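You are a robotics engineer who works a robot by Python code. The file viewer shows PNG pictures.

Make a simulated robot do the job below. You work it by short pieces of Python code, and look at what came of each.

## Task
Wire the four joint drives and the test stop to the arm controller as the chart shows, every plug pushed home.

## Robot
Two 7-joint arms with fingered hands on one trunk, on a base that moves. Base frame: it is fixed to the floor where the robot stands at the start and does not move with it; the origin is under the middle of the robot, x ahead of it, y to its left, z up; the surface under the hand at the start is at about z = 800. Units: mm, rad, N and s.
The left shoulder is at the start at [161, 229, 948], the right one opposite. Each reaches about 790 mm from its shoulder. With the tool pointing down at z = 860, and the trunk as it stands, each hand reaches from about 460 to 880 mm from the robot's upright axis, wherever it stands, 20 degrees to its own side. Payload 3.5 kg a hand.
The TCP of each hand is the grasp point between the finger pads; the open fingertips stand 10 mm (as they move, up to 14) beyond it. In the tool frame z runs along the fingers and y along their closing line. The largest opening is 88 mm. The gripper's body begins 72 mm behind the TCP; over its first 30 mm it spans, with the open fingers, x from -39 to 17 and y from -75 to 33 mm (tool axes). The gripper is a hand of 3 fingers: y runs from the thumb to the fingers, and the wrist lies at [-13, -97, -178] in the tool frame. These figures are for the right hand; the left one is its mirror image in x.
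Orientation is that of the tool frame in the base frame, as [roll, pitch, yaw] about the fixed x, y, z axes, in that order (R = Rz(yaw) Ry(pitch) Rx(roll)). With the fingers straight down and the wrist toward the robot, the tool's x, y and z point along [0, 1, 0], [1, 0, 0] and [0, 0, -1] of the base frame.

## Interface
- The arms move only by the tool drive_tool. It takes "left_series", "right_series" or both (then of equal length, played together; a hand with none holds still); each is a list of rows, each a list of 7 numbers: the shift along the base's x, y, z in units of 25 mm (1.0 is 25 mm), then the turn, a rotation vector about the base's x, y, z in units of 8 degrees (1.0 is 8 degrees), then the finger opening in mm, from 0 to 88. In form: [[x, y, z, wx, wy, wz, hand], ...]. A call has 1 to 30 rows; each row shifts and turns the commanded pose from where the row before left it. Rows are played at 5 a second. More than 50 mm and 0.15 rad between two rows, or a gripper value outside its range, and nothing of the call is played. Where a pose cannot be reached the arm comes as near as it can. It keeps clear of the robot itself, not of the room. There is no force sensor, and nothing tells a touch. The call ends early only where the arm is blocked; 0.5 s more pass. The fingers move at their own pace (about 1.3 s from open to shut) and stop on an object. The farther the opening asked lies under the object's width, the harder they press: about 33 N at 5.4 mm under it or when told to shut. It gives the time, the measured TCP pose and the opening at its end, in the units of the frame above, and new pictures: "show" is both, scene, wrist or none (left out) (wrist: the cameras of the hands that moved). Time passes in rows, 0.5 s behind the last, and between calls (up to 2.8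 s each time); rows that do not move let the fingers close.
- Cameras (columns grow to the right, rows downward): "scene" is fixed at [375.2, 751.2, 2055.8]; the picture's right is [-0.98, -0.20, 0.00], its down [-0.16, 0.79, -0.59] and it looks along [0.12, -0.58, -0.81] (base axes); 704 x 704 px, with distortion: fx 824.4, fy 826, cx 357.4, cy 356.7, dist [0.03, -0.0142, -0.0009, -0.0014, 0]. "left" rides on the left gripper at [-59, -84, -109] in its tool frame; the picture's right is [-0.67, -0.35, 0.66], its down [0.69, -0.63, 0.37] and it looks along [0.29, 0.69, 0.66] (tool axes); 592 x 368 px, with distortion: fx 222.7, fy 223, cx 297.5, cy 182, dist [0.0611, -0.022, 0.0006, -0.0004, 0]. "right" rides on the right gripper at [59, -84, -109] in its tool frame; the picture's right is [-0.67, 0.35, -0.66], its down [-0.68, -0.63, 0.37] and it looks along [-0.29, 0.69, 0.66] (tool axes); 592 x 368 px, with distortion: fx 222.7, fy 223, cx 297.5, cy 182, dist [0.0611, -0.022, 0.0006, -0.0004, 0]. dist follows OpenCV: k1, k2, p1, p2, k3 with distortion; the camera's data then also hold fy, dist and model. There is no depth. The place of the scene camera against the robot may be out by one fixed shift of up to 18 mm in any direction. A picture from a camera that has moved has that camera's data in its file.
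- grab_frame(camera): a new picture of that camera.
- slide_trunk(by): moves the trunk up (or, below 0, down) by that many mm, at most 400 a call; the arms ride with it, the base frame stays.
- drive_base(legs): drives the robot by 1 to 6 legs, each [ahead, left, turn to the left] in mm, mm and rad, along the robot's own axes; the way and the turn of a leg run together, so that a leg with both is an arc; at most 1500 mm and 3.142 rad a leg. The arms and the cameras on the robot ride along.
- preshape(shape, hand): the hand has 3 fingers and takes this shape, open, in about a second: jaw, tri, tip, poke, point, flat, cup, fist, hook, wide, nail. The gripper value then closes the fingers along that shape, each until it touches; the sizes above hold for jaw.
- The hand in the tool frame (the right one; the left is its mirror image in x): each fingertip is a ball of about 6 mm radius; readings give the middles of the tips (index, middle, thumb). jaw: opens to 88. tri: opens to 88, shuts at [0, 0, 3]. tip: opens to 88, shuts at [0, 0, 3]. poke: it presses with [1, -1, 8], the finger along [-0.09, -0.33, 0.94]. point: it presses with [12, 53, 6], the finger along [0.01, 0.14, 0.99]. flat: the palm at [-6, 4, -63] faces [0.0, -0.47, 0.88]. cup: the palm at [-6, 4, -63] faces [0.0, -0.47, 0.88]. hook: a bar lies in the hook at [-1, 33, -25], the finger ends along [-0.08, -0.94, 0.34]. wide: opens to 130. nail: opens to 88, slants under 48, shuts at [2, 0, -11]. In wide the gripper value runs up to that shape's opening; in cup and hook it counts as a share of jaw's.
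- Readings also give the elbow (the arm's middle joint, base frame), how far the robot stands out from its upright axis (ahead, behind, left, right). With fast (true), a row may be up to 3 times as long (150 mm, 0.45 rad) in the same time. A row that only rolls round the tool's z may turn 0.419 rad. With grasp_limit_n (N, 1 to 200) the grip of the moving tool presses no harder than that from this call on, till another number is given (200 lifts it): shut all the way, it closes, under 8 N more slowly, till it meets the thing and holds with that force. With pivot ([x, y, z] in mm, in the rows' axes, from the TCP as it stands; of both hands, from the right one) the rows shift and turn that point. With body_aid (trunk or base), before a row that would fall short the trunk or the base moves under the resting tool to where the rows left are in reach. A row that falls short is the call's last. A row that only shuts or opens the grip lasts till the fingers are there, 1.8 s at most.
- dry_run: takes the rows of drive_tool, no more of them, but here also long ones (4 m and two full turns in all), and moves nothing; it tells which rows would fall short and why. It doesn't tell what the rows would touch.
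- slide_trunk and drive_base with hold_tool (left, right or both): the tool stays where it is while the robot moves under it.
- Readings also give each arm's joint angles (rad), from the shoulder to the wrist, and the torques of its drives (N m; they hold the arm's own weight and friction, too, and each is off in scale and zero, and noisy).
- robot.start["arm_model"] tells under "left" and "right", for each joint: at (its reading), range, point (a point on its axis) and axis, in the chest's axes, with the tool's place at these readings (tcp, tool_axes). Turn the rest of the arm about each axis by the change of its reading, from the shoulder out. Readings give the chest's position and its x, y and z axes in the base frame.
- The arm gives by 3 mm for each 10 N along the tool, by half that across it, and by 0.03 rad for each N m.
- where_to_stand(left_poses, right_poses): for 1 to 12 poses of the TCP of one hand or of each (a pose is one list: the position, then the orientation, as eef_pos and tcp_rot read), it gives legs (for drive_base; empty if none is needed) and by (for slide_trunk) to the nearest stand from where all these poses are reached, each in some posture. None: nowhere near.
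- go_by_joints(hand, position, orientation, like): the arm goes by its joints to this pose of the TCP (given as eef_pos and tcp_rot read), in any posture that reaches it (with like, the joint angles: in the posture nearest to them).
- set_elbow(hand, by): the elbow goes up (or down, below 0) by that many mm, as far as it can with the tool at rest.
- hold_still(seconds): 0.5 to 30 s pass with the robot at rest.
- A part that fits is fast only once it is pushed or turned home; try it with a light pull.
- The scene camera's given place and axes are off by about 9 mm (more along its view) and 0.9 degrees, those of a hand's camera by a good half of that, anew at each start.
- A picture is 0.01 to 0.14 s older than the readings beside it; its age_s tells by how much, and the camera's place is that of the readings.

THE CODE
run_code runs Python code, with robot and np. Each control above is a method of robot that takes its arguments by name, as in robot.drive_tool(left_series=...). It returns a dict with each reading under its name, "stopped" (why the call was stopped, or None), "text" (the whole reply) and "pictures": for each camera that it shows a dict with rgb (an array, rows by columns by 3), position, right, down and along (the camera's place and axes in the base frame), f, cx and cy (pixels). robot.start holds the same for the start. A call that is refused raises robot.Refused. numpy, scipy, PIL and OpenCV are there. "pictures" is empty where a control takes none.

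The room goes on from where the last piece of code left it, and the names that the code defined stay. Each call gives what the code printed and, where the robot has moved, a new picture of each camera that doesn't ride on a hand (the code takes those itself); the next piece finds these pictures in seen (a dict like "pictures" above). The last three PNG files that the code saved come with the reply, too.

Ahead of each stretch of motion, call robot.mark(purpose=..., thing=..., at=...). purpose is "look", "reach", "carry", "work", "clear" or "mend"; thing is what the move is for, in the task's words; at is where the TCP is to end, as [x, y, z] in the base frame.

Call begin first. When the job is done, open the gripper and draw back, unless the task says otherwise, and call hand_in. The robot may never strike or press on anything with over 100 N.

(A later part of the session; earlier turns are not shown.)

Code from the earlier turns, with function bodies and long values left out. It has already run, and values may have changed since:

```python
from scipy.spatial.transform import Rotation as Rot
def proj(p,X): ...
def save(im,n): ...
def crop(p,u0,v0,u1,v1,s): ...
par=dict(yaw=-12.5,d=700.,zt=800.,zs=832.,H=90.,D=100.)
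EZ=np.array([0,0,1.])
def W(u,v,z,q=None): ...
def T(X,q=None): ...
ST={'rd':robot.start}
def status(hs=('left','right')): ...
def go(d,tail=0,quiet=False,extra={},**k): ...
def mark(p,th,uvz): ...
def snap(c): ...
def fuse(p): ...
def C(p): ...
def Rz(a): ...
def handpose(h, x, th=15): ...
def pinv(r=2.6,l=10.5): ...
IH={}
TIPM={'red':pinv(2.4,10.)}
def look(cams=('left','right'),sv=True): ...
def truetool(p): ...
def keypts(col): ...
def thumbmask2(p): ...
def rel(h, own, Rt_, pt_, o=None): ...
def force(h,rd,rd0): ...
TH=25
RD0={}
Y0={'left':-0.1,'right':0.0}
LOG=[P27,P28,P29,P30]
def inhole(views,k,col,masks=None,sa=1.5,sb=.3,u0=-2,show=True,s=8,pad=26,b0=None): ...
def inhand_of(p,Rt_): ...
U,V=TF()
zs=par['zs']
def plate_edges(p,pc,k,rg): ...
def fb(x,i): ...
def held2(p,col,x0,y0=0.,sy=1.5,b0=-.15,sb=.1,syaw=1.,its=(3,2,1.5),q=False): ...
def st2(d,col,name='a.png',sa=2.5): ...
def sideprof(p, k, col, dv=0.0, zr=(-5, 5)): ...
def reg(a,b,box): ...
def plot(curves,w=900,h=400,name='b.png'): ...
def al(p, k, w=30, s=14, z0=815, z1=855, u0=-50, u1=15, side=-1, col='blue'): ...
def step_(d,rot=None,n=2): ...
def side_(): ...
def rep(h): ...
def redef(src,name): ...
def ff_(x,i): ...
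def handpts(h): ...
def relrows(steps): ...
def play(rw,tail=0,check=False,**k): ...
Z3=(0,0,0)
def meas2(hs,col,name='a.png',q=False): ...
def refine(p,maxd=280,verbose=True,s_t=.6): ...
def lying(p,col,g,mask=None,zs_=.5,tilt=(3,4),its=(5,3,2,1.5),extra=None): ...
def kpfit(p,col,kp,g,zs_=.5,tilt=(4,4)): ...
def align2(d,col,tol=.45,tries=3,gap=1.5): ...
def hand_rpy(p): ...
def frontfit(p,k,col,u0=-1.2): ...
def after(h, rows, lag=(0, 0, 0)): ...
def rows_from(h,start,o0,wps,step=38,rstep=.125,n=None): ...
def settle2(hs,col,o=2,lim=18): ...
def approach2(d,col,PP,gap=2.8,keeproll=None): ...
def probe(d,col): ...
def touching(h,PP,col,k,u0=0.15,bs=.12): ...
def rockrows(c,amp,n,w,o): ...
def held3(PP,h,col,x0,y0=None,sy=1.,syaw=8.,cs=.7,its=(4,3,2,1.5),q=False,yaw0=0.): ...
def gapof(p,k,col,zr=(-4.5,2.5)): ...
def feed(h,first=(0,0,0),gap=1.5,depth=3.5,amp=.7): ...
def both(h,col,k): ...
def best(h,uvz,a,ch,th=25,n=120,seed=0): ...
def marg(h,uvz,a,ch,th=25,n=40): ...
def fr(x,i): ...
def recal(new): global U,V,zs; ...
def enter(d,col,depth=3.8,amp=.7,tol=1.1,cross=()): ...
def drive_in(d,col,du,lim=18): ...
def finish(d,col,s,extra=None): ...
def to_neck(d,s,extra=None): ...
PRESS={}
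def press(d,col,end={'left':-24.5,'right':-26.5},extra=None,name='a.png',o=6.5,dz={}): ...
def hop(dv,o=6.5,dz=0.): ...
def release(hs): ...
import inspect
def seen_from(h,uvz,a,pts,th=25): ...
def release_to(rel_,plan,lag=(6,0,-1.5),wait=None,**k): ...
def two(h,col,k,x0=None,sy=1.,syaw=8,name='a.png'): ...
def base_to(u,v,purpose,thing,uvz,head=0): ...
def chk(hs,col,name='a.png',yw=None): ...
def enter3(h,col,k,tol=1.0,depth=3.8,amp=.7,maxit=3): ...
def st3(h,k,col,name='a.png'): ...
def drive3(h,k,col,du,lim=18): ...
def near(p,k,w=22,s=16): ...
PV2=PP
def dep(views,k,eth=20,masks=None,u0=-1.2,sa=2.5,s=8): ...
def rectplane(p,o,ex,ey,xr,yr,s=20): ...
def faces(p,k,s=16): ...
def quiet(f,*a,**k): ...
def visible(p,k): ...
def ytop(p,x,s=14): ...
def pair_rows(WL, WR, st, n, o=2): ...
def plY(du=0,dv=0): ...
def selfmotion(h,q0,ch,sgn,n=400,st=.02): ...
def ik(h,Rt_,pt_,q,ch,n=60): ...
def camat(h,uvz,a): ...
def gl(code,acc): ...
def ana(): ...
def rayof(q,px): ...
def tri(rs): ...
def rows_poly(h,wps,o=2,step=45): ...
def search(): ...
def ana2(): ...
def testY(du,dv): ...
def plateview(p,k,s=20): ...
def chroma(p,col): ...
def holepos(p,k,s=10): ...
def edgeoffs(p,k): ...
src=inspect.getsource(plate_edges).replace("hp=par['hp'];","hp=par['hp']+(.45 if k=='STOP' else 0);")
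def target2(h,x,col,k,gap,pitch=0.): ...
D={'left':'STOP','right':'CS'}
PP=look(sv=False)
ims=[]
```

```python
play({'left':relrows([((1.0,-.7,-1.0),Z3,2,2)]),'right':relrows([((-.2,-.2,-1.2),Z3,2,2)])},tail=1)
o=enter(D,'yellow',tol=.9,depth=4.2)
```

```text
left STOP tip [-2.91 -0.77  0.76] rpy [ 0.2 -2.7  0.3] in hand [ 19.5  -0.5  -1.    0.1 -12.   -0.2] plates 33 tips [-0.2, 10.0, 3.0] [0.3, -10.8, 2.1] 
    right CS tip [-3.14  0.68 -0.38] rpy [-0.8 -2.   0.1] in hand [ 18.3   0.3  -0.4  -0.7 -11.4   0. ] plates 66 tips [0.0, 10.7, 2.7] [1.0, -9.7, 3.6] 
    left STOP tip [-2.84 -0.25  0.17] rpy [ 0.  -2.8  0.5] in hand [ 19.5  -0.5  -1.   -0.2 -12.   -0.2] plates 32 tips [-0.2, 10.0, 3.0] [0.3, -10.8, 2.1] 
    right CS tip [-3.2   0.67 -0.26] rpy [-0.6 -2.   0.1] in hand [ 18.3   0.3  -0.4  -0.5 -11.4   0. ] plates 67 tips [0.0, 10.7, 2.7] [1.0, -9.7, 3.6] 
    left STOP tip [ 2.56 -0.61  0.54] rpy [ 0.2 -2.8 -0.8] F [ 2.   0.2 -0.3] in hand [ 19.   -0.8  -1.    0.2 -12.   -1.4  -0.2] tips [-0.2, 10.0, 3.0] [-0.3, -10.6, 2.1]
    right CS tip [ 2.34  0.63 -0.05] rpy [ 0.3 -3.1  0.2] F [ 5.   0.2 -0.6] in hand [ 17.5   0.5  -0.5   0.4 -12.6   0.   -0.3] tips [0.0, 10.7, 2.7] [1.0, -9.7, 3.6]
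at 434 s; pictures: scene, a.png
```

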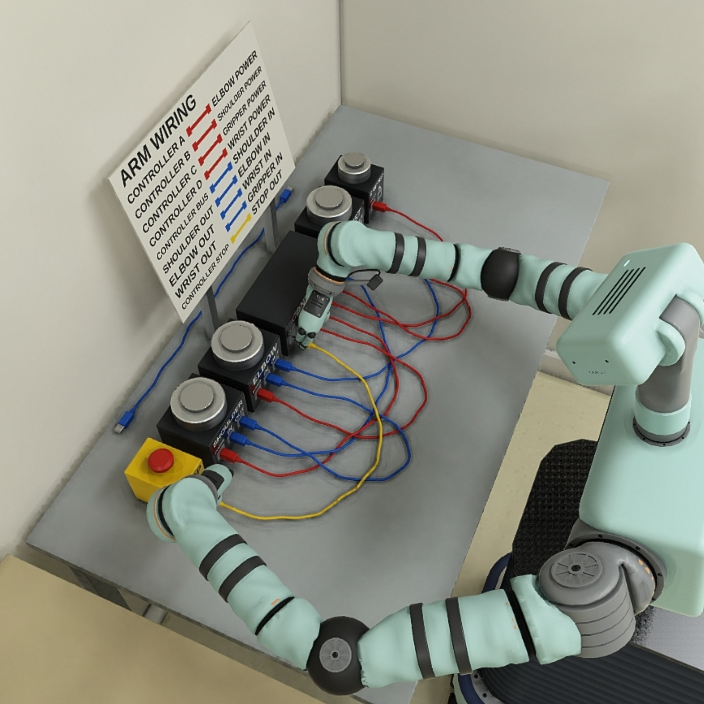

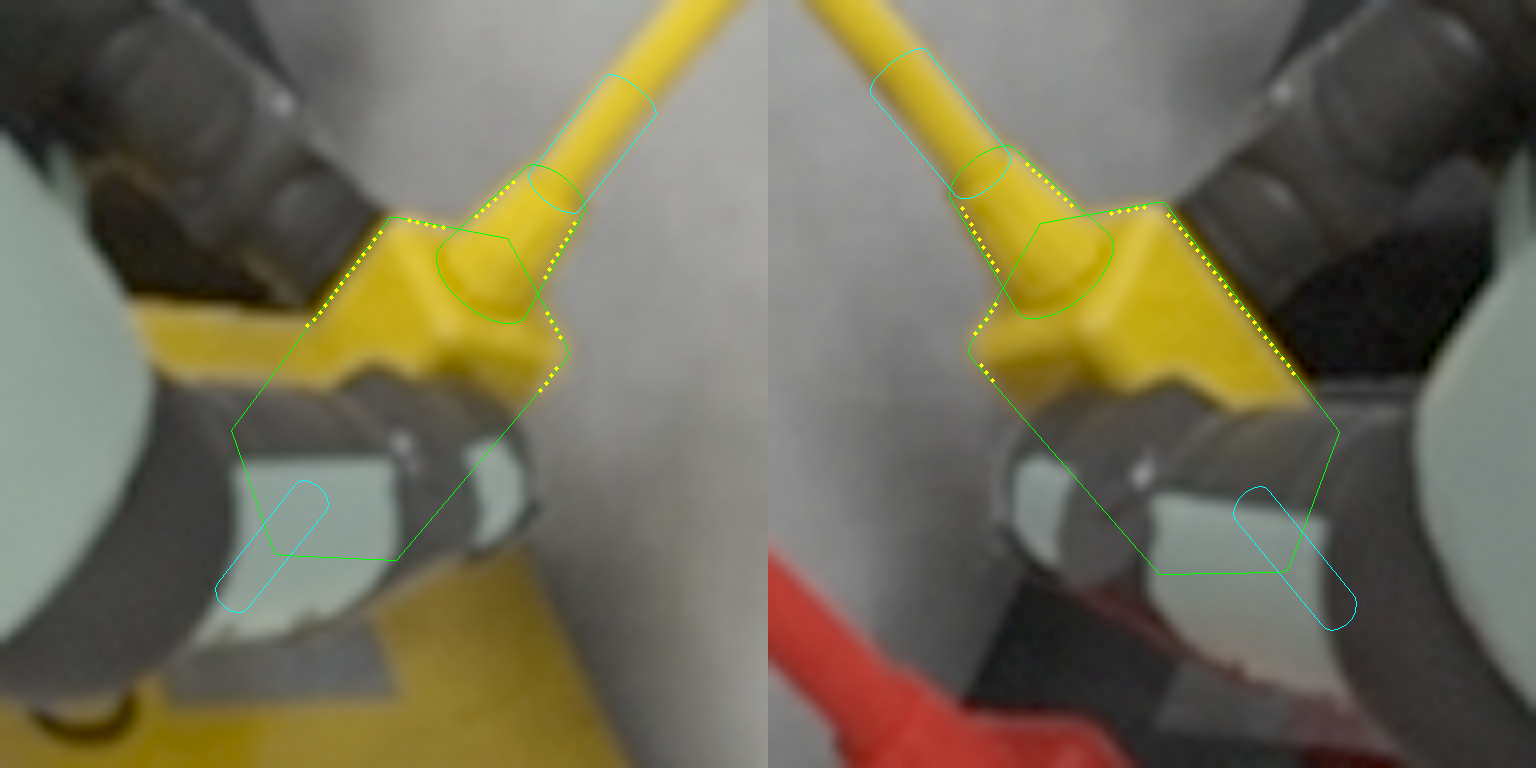

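```python
play({h:rockrows((12,0,.4),.7,9,(0,0,1.2*(1 if h=='right' else -1)),2) for h in D},grasp_limit_n=17)
def st4(d,col,name='a.png'):
    PP=look(sv=False); out={}; ims=[]
    for c in PP: refine(PP[c],verbose=False)
    for h,k in d.items():
        F=force(h,ST['rd'],RD0[h]); R0,t0=truetool(PP[h]); u0=T(t0)[0]+IH[h][0]; res=[]
        for du in (-1,-4,-7):
            (x,im,Rt_),t=quiet(inhole,[PP[h]],k,col,[thumbmask2(PP[h])],u0=u0+du,sa=2.5,sb=.12,b0=-.2)
            n=sum(eval(t[t.rindex('['):])); e=float(t.split('res')[1].split()[0]); res.append((n/(e+.15) if e==e else 0,x,im,Rt_,t))
        _,x,im,Rt_,t=max(res,key=lambda a:a[0]); print(t.strip(),[round(float(a[1][0]),1) for a in res]); ih,y=inhand_of(PP[h],Rt_); IH[h]=ih; ft=ST['rd'][h+'_fingertips']
        print('    ',h,'F',F,'tcp',T(t0).round(1),'in hand',ih.round(1),'tips',ft[0],ft[2],'plates',len(PP[h].get('E',[]))); out[h]=(x,F,ih); ims.append(im)
    save(np.hstack(ims),name); LOG.append(PP); return out
s=st4(D,'yellow')
for c in ('left','right'): save(crop(LOG[-1][c],0,0,592,368,2.5),c+'.png')
```

```text
left refined [-0.25  0.38  0.29] [-0.04  0.01 -0.02] n 34 / 49 ['SI', 'SO', 'STOP'] res 0.38 [19, 20, 18, 19, 18]
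STOP in hole: face u -5.40 +-0.57 vz [-0.14  0.18] rpy [0.8 0.4 0.8] bias [-0.23] res 0.09 [42] [-5.4, -5.5, -5.5]
     left F [12.  -0.5 -1.9] tcp [-21.  360.9 840.2] in hand [16.2 -0.  -2.   0.4 -9.   1.3] tips [-1.8, 9.6, 3.0] [-2.7, -10.3, 2.4] plates 34
CS in hole: face u -5.04 +-0.53 vz [0.2  0.24] rpy [ 0.6 -0.6  0.1] bias [-0.29] res 0.12 [53] [-4.9, -5.0, -5.0]
     right F [15.1  0.6 -1.5] tcp [-20.1  15.1 839.8] in hand [ 15.6   0.3  -1.8   0.9 -10.3  -1.2] tips [2.4, 9.4, 2.7] [2.5, -9.6, 3.3] plates 89
at 436 s; pictures: scene, a.png, left.png, right.png
```

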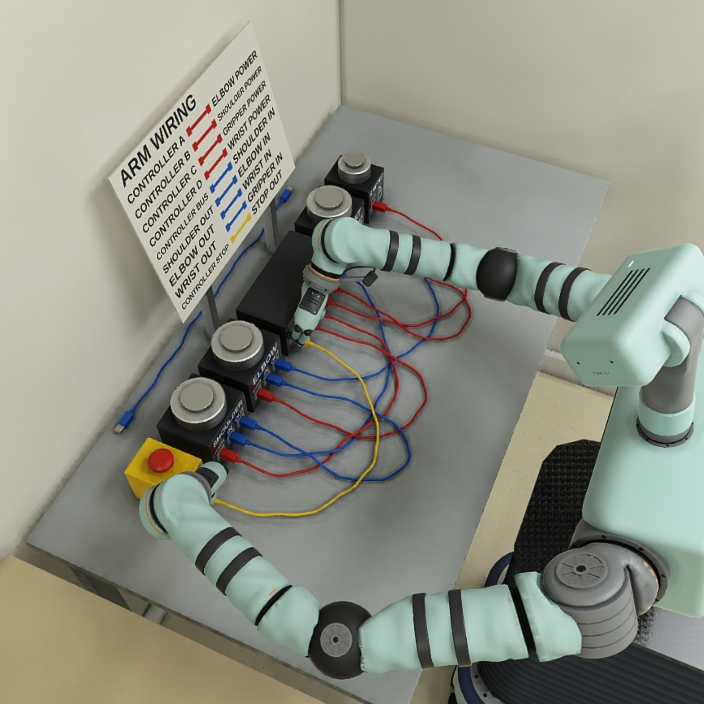

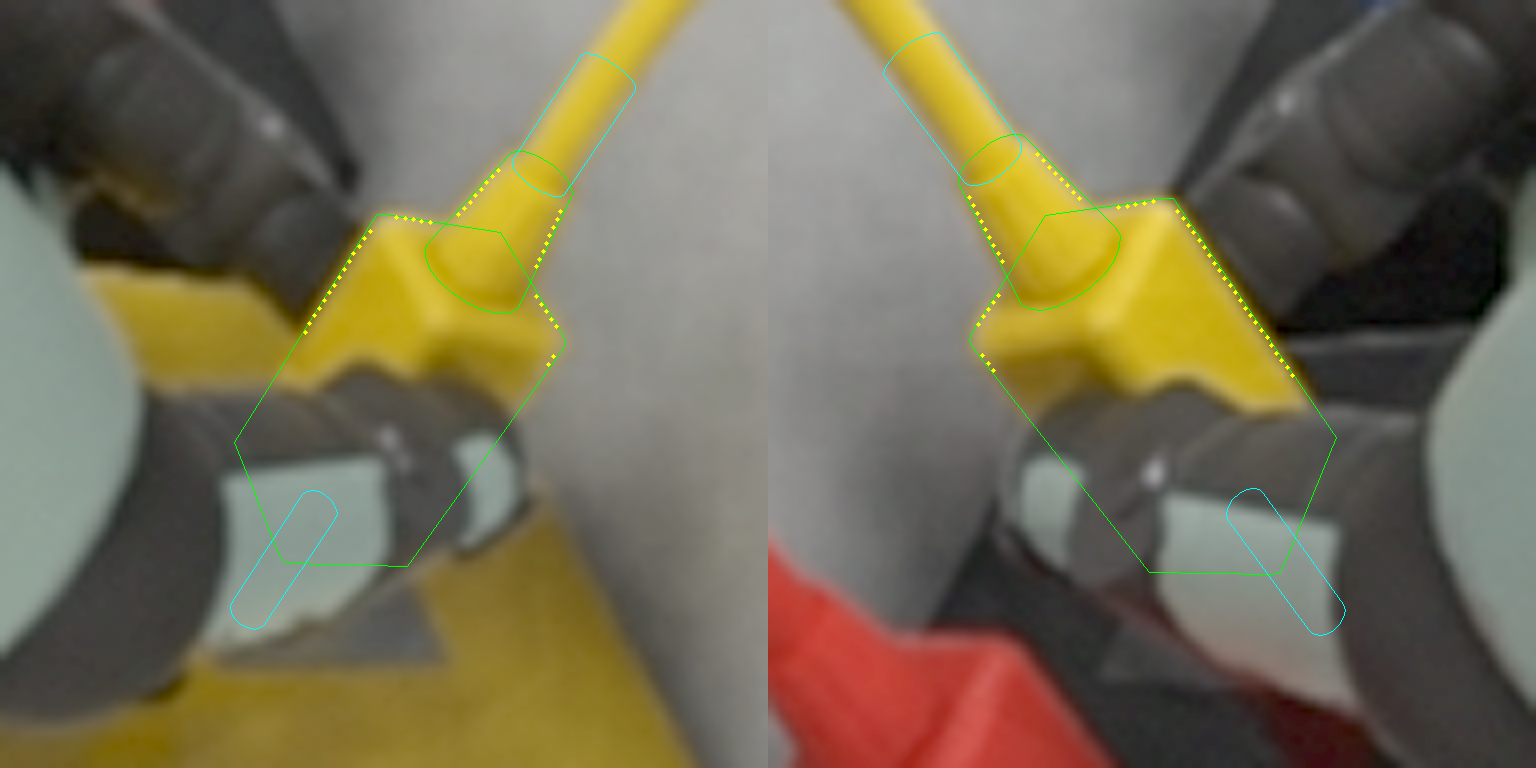

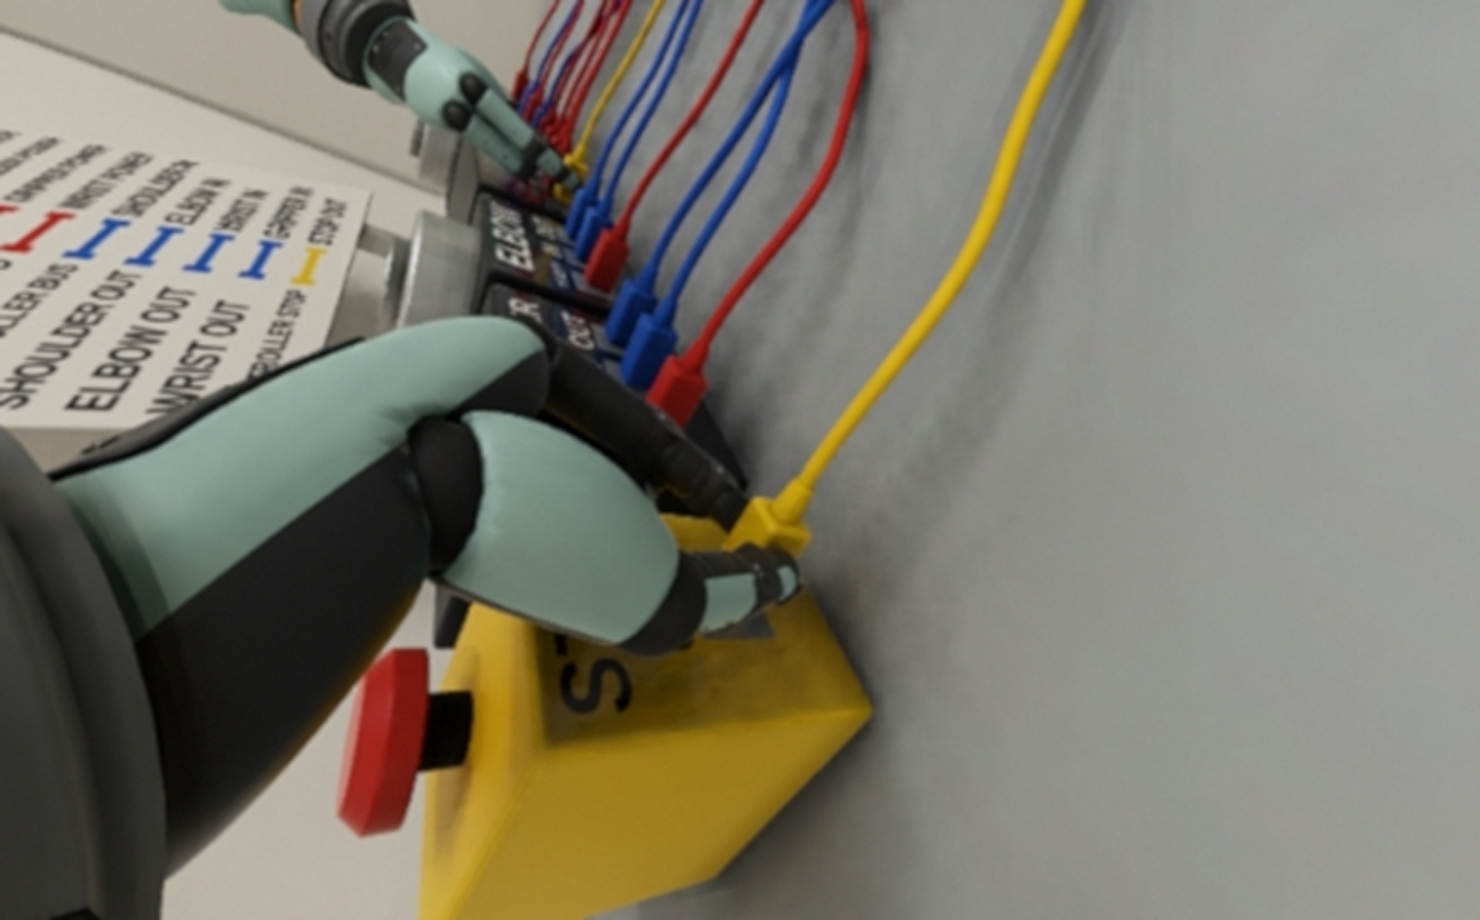

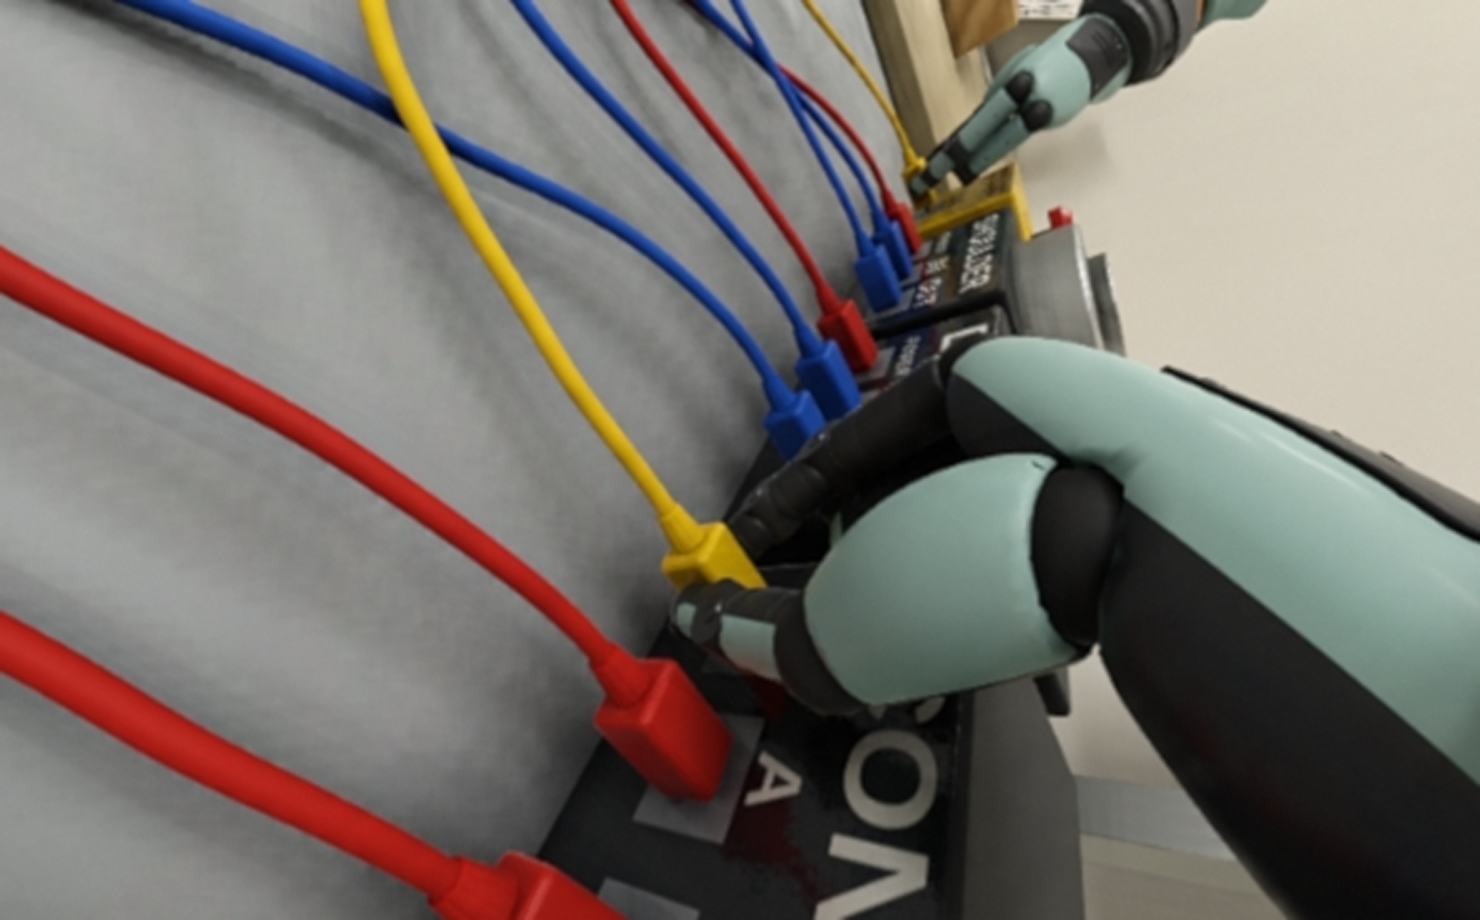

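```python
src=inspect.getsource(press).replace("rw[h]=relrows([(e,Z3,o,1),(Z3,Z3,o,2),((end[h]-t[0],.8*(1 if h=='left' else -1),-.4),Z3,o,5)])","rw[h]=np.r_[relrows([(e,Z3,o,1),(Z3,Z3,o,2)]),rockrows((end[h]-t[0],.6*(1 if h=='left' else -1),-.5),.9,10,Z3,o)]")
redef(src,'press')
to_neck(D,s)
PP=look(sv=False); ims=[]
for h,k in D.items():
    refine(PP[h]); x,im,_=inhole([PP[h]],k,'yellow',[thumbmask2(PP[h])],u0=-5,sa=2.5,sb=.12,b0=-.2); ims.append(im); print(T(truetool(PP[h])[1]).round(1))
save(np.hstack(ims),'a.png')
out=press(D,'yellow',end={'left':-25,'right':-25.5},name='b.png'); print(out)
save(np.vstack([faces(PRESS['STOP'],'STOP'),faces(PRESS['CS'],'CS')]),'c.png')
```

```text
left no plates
STOP in hole: face u -6.08 +-1.10 vz [ 0.03 -0.  ] rpy [-0.6 -0.8 -0.8] bias [-0.13] res 0.4 [14]
[-40.4 360.8 837.5]
right refined [-0.44  0.33 -0.35] [0.01 0.04 0.04] n 48 / 56 ['A', 'CS', 'EO'] res 0.07 [44, 44, 44, 44, 44]
CS in hole: face u -6.86 +-1.07 vz [0.05 0.13] rpy [1.5 1.1 1.4] bias [-0.14] res 0.14 [21]
[-43.2  15.7 839. ]
    left at [-40.4 360.8 837.5] off [0.  0.2 1.1]
    right at [-43.2  15.8 839. ] off [ 0.  -0.2 -0.4]
   F [8.7 1.  0. ] tcp [-33.4 360.7 842.5] [-1.6, 5.7, 4.3] [-2.4, -10.2, 3.1] 1.9
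STOP in hole: face u -0.19 +-0.39 vz [-0.16  0.24] rpy [-4.   0.2  0.1] bias [-0.06] res 0.28 [19]
    gap STOP -1.34
   F [55.  -3.4 11.3] tcp [-39.2  16.5 837.8] [3.0, 1.0, -0.2] [0.5, -9.3, 2.4] 4.8
CS in hole: face u -0.18 +-0.43 vz [0.24 0.33] rpy [ 4.7 -0.   0.2] bias [-0.06] res 0.23 [26]
    gap CS -1.57
{'left': np.float64(-0.1947536235955736), 'right': np.float64(-0.18263098143184178)}
at 442 s; pictures: scene, a.png, b.png, c.png
```

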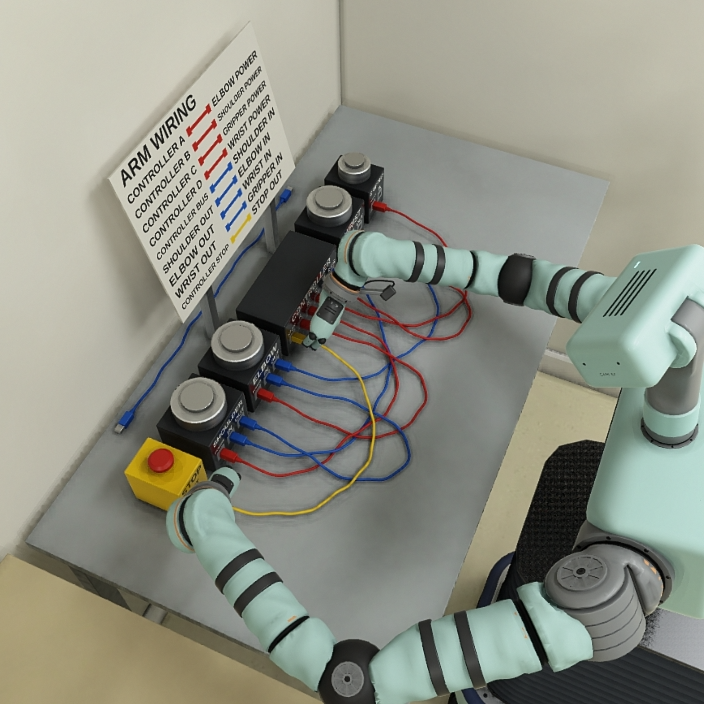

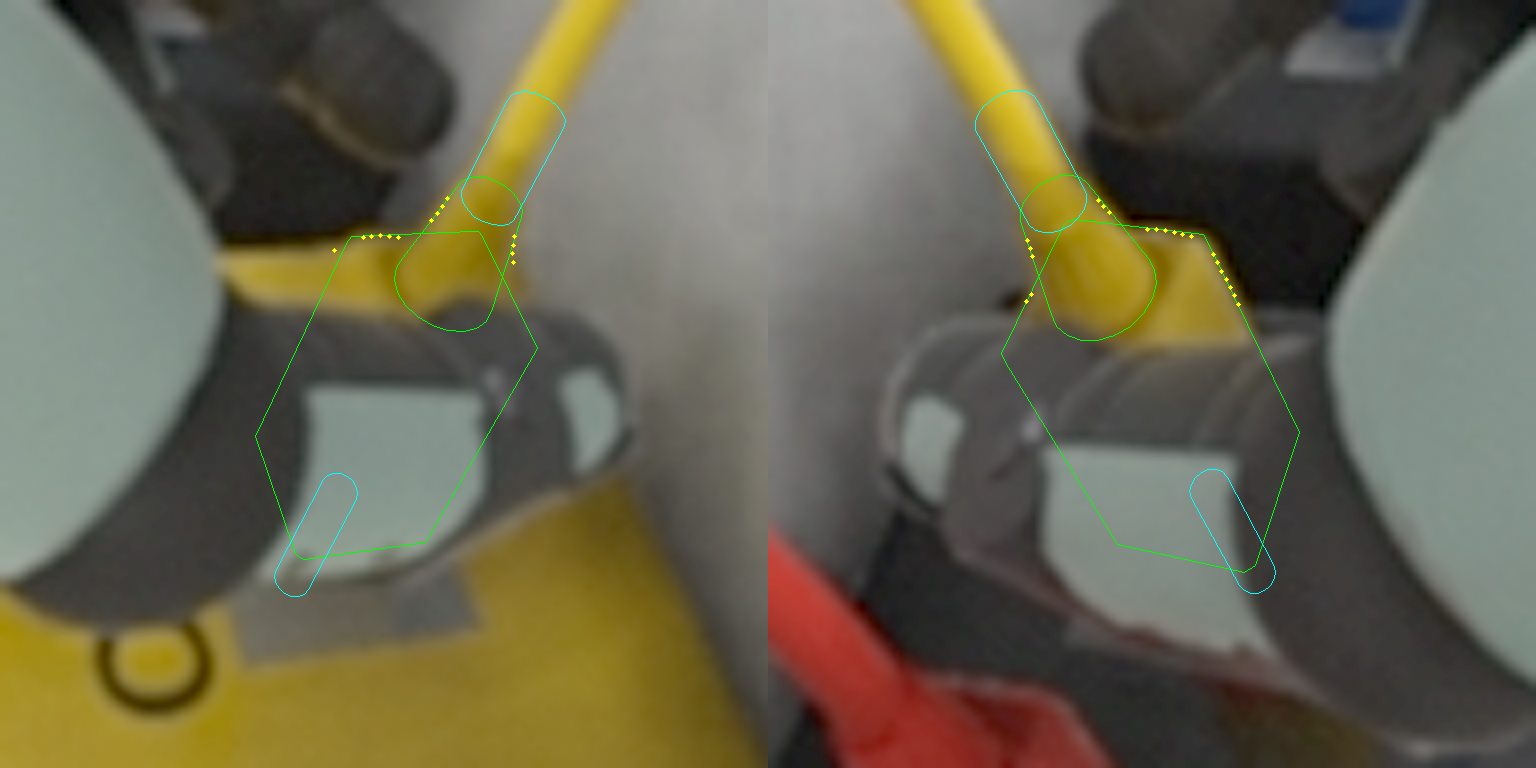

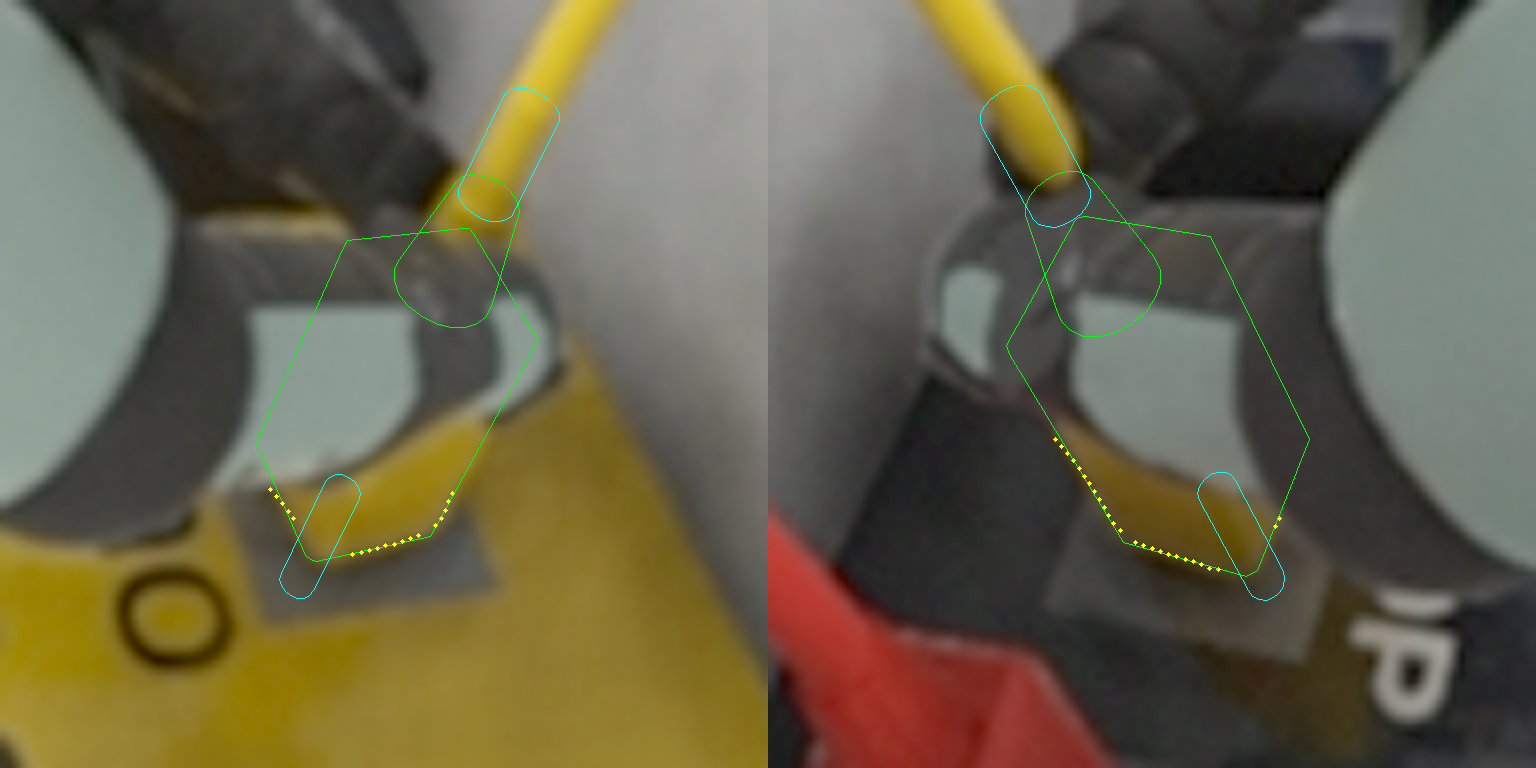

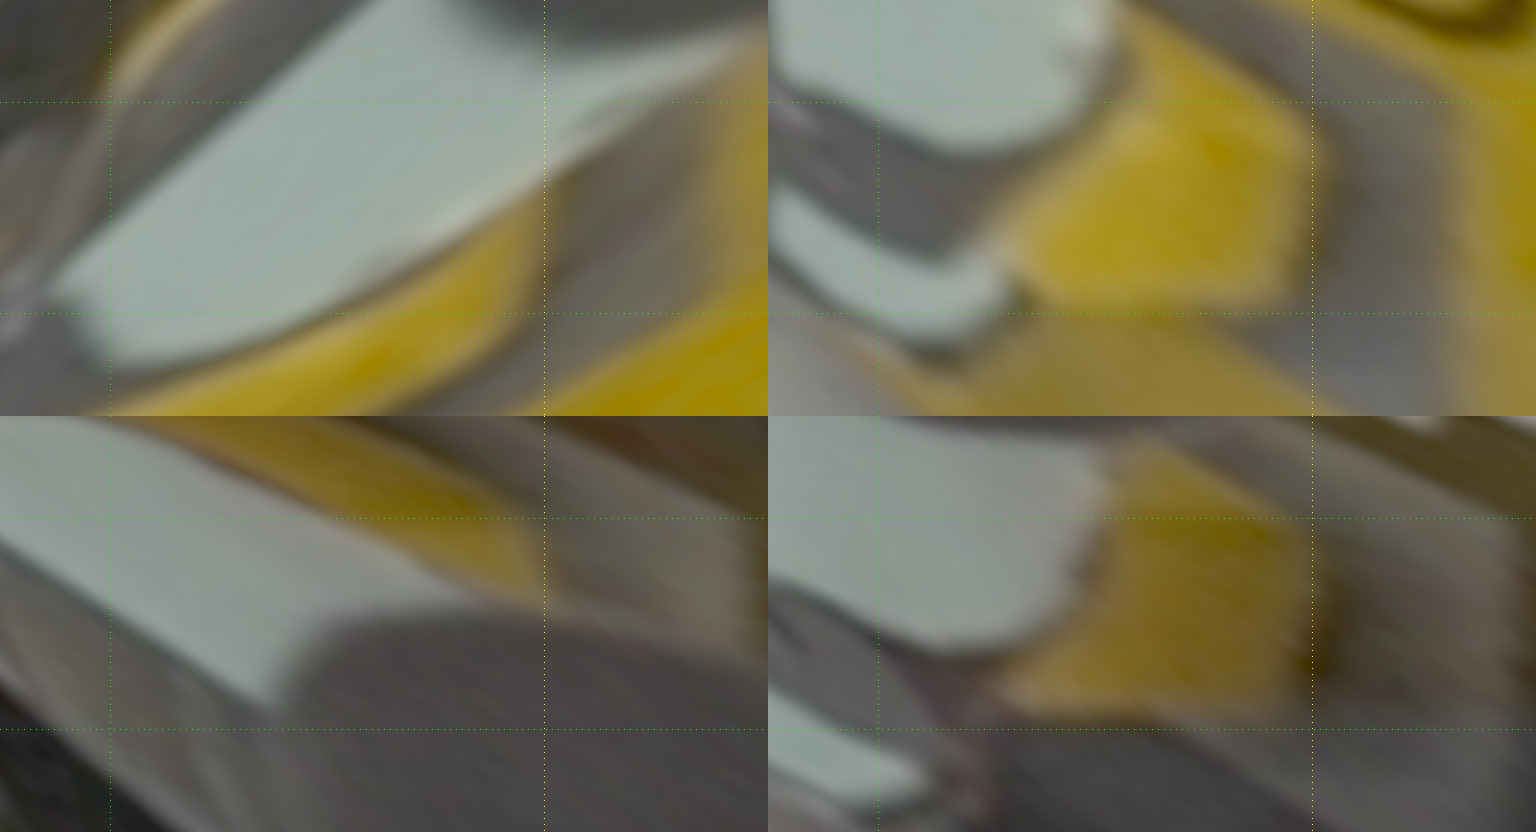

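```python
qA=PRESS['CS']; x,im=dep([qA],'A',eth=20); x,im=dep([LOG[-3]['right']],'A',eth=20)
dv=par['v_A']-par['v_CS']
mark('clear','yellow plug in controller STOP',(-46,par['v_A'],zs+25))
rows=relrows([((-12.5,0,0),Z3,4.5,2),((-2.5,0,0),Z3,19,1),((-1,0,16),Z3,19,2),((0,dv*.25,7),Z3,19,1),((0,dv*.5,0),Z3,19,2),((0,dv*.25,-3),Z3,19,1)])
play({'right':rows}); status()
p=rep('left'); x,im=frontfit(p,'STOP','yellow'); print(gapof(p,'STOP','yellow')); save(im,'b.png'); PRESS['STOP2']=p
pr=fuse(snap('right')); refine(pr); print(T(truetool(pr)[1]).round(1)); save(crop(pr,0,0,592,368,2.5),'right.png')
```

```text
A in hole: face u -0.96 +-0.45 vz [-0.1   0.16] rpy [-3.8  0.5  1.5] bias [0.08] res 0.16 [96]
A in hole: face u -0.97 +-0.29 vz [0.01 0.1 ] rpy [-4.2  3.1 -0. ] bias [0.02] res 0.17 [123]
left T [-31.4 358.6 841.7] open 2.5 elbow [-362.  559.  994.] q [ 1.24  0.95 -0.78  1.25  2.09 -1.23 -1.04]
right T [-40.1 -17.3 857.7] open 18.8 elbow [-353. -228.  936.] q [ 1.11  0.71 -0.4   1.37  1.77 -1.52 -0.74]
   F [17.3  1.3 -3.6] tcp [-31.6 359.8 841.6] [-1.3, 6.1, 2.8] [-3.5, -9.8, 2.9] 2.5
STOP in hole: face u -0.15 +-0.38 vz [-0.11  0.16] rpy [-4.8  0.2  0.1] bias [-0.06] res 0.21 [21]
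-1.13
right refined [0.03 0.04 0.07] [ 0.02 -0.01 -0.01] n 105 / 107 ['A', 'B', 'C', 'CS', 'EI', 'EO'] res 0.08 [90, 90, 90, 90, 90]
[-41.3 -18.3 856.9]
at 445 s; pictures: scene, b.png, right.png
```

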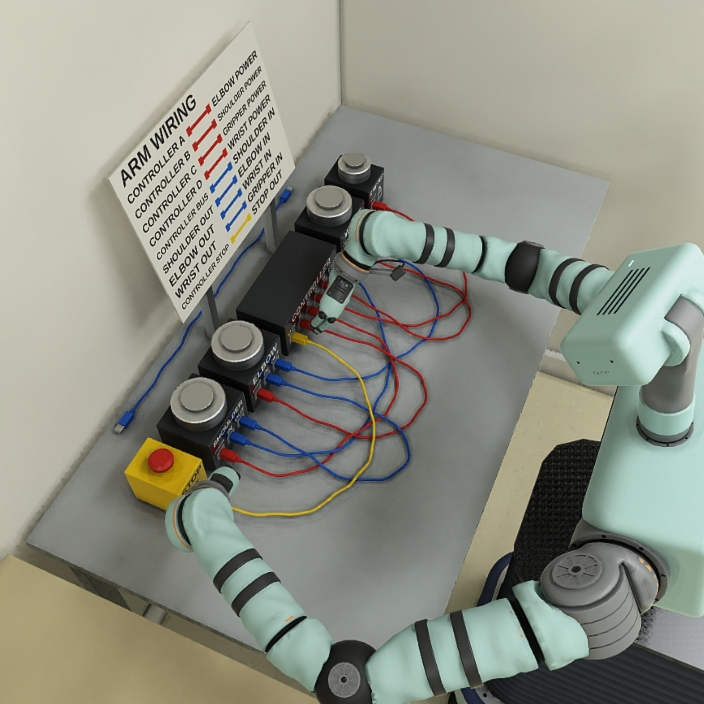

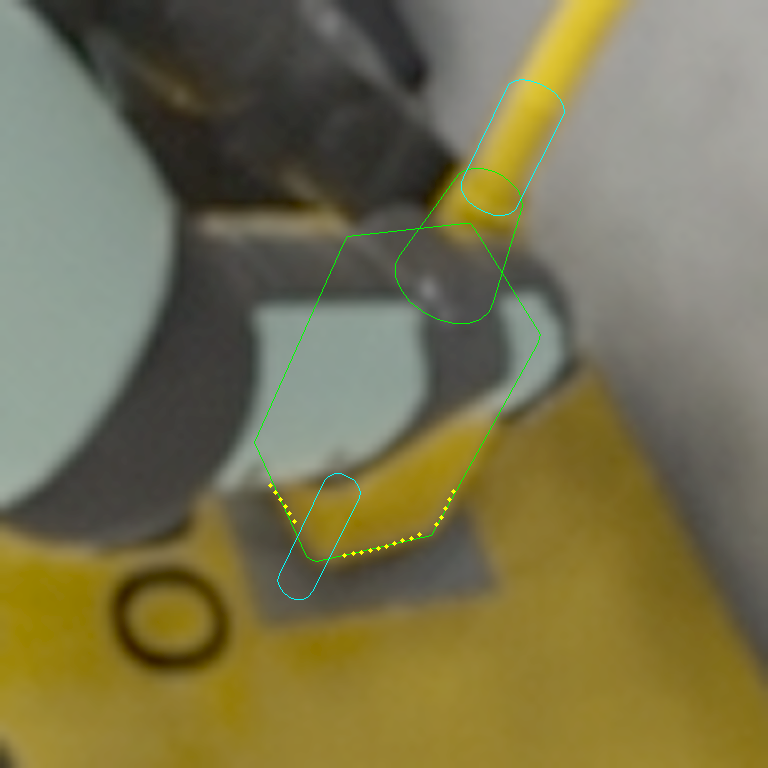

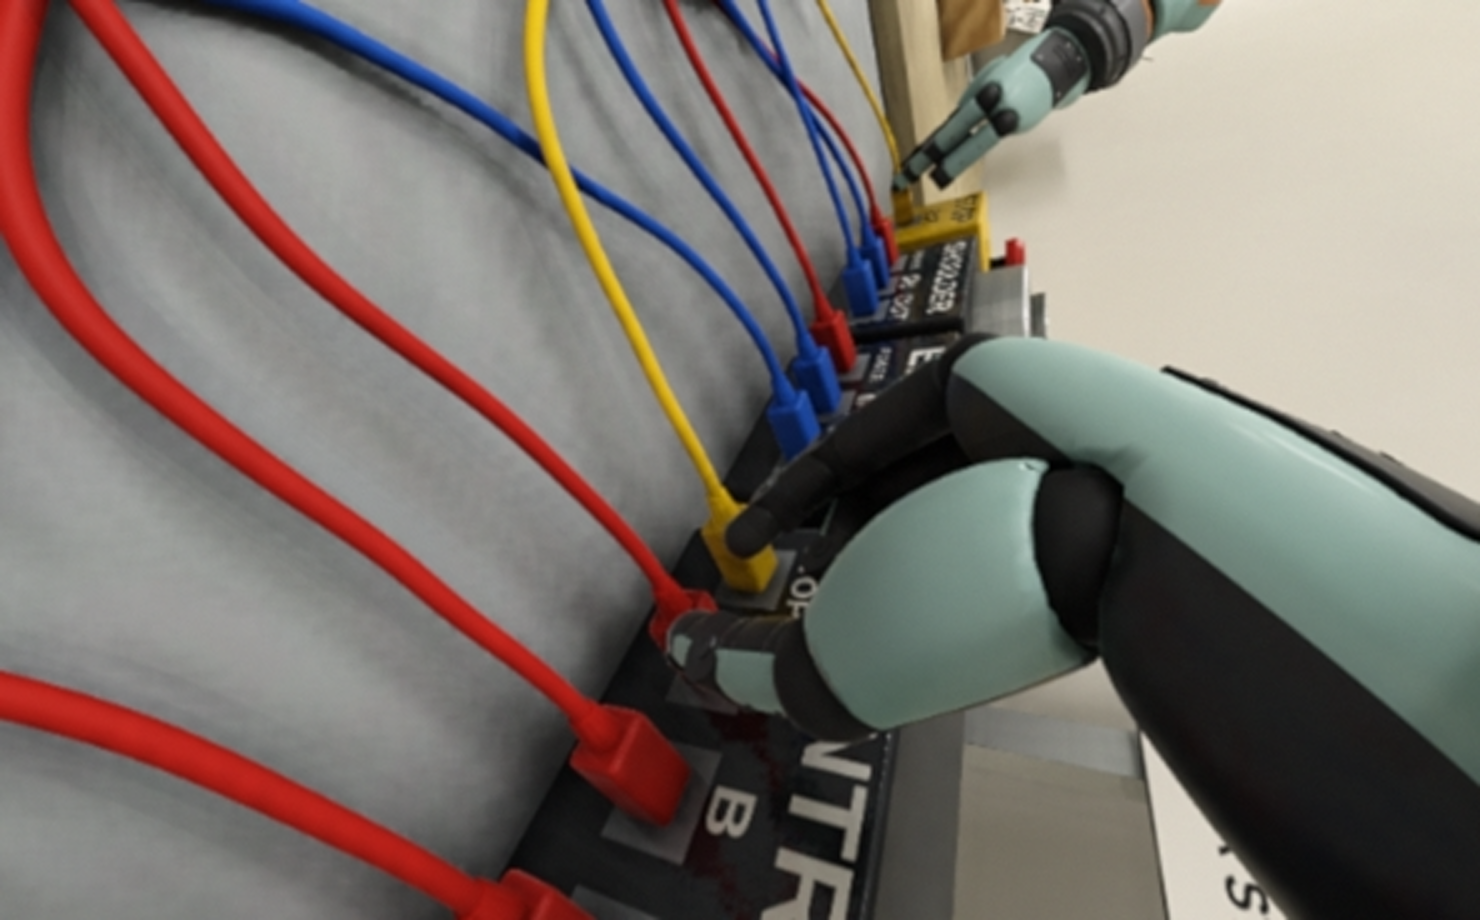

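```python
ims=[]
for k in ('B','CS','EO','EI','EP'):
    x,im=dep([pr],k,eth=20,s=5); ims.append(im)
save(np.hstack(ims),'a.png')
save(np.vstack([faces(pr,'B'),faces(qA,'A'),faces(LOG[-3]['right'],'A')]),'b.png')
```

```text
B in hole: face u -1.42 +-0.43 vz [-0.02 -0.01] rpy [ 0.3 -2.3  1.4] bias [0.] res 0.16 [96]
CS in hole: face u -1.24 +-0.41 vz [-0.01  0.14] rpy [1.2 2.1 0.8] bias [0.12] res 0.24 [55]
EO in hole: face u -0.54 +-0.63 vz [-0.1  -0.19] rpy [ 2.6 -0.1  1.3] bias [0.09] res 0.48 [44]
EI in hole: face u -0.84 +-0.59 vz [0.02 0.08] rpy [ 0.7 -0.4  0. ] bias [-0.] res 0.1 [31]
EP in hole: face u -1.10 +-0.46 vz [-0.03 -0.08] rpy [ 1.9 -2.2  1.3] bias [0.04] res 0.23 [34]
at 445 s; pictures: b.png
```

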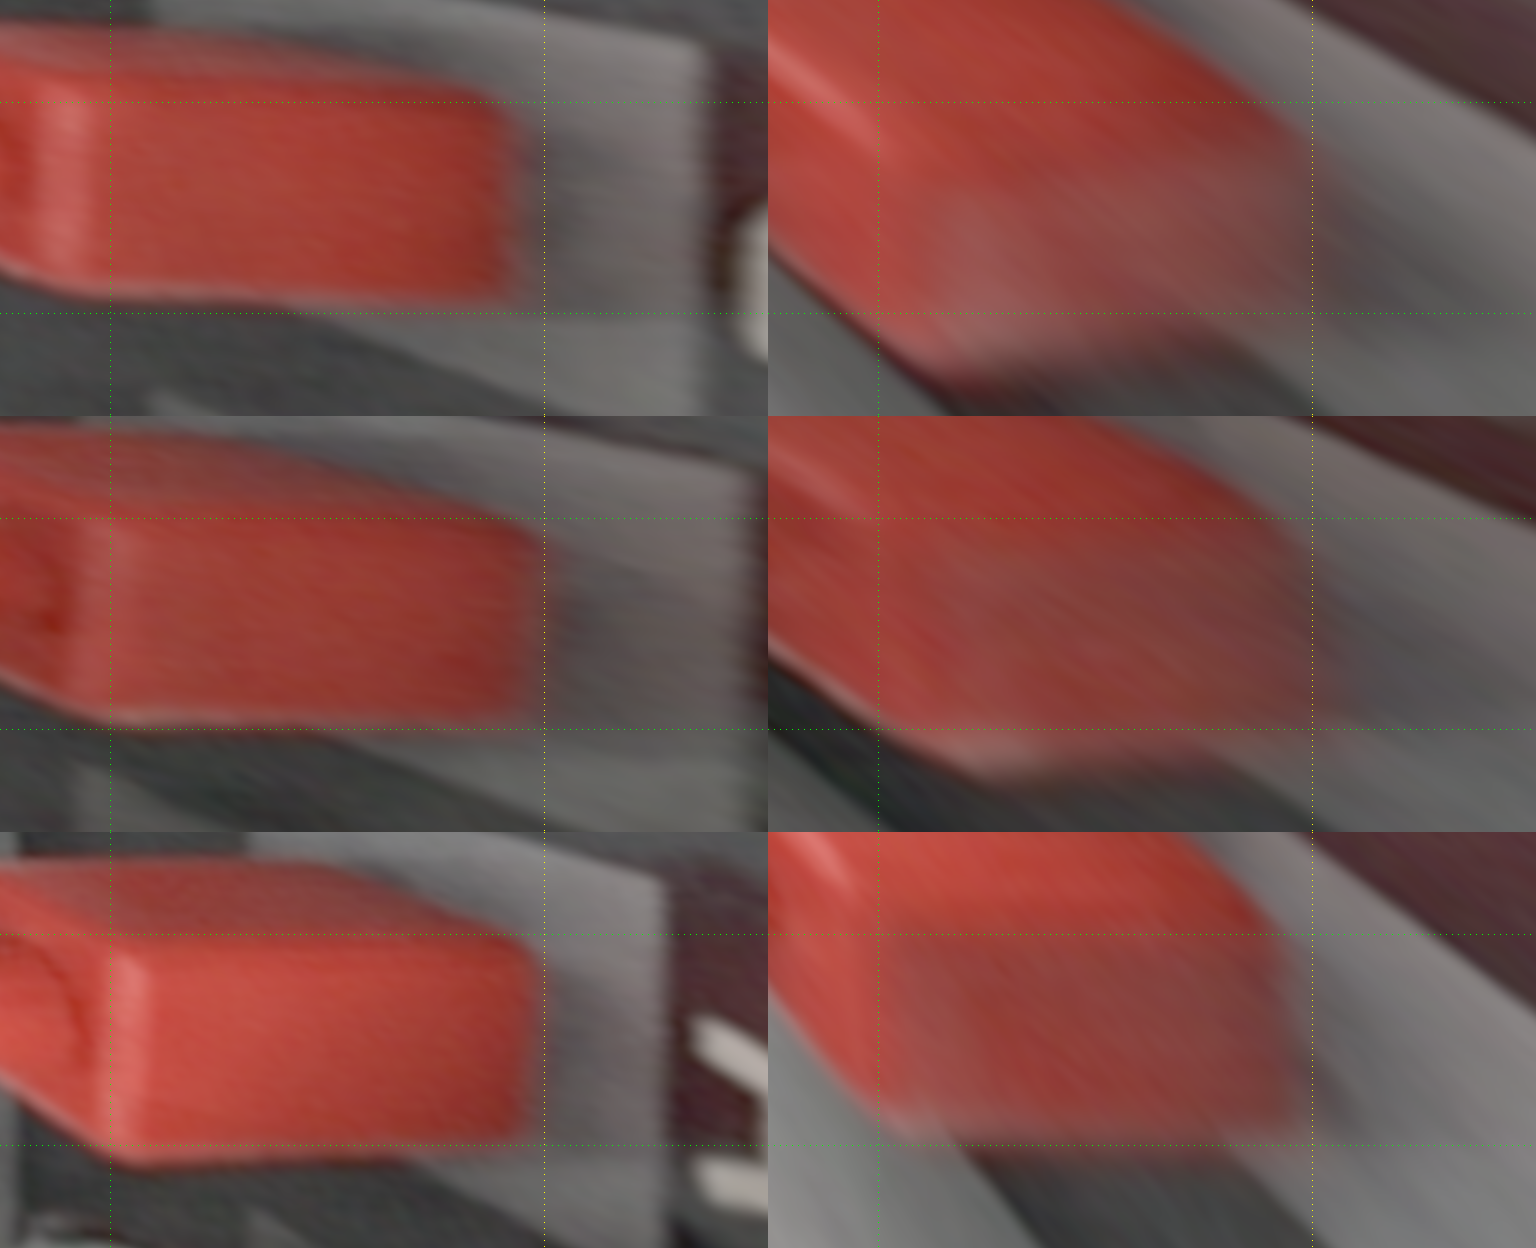

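```python
t=T(truetool(pr)[1]); d_=np.array([-38.8,par['v_B']-.6,zs+2.6])-t; print(d_)
mark('work','red plug in controller B',(-33,par['v_B'],zs+3.3))
rr=relrows([((0,d_[1]*.25,3),Z3,19,1),((0,d_[1]*.5,0),Z3,19,2),((0,d_[1]*.25,-6),Z3,19,1),((d_[0],0,d_[2]+3),-hand_rpy(pr),19,3)])
play({'right':rr,'left':release(['left'])['left']})
pl_=fuse(snap('left')); refine(pl_,verbose=False); PV3=pl_
out=press({'right':'B'},'red',end={'right':-25.5},name='b.png',dz={'right':-.6})
x,im=dep([PRESS['B']],'C',eth=20); save(im,'a.png'); save(crop(pl_,0,0,592,368,2.5),'left.png')
```

```text
[  2.48 -34.99 -19.03]
    right at [-39.3 -53.5 838.6] off [ 0.   0.8 -0.6]
   F [30.  -2.9 -4.7] tcp [-32.5 -52.6 841.5] [1.8, 5.6, 2.6] [3.7, -8.0, 2.5] 5.5
B in hole: face u -1.08 +-0.41 vz [-0.06 -0.07] rpy [ 1.8 -0.4  0.6] bias [-0.05] res 0.29 [24]
    gap B -1.72
C in hole: face u -1.52 +-0.39 vz [0.02 0.05] rpy [ 1.1 -2.9 -0.4] bias [0.02] res 0.16 [104]
at 451 s; pictures: scene, b.png, a.png, left.png
```

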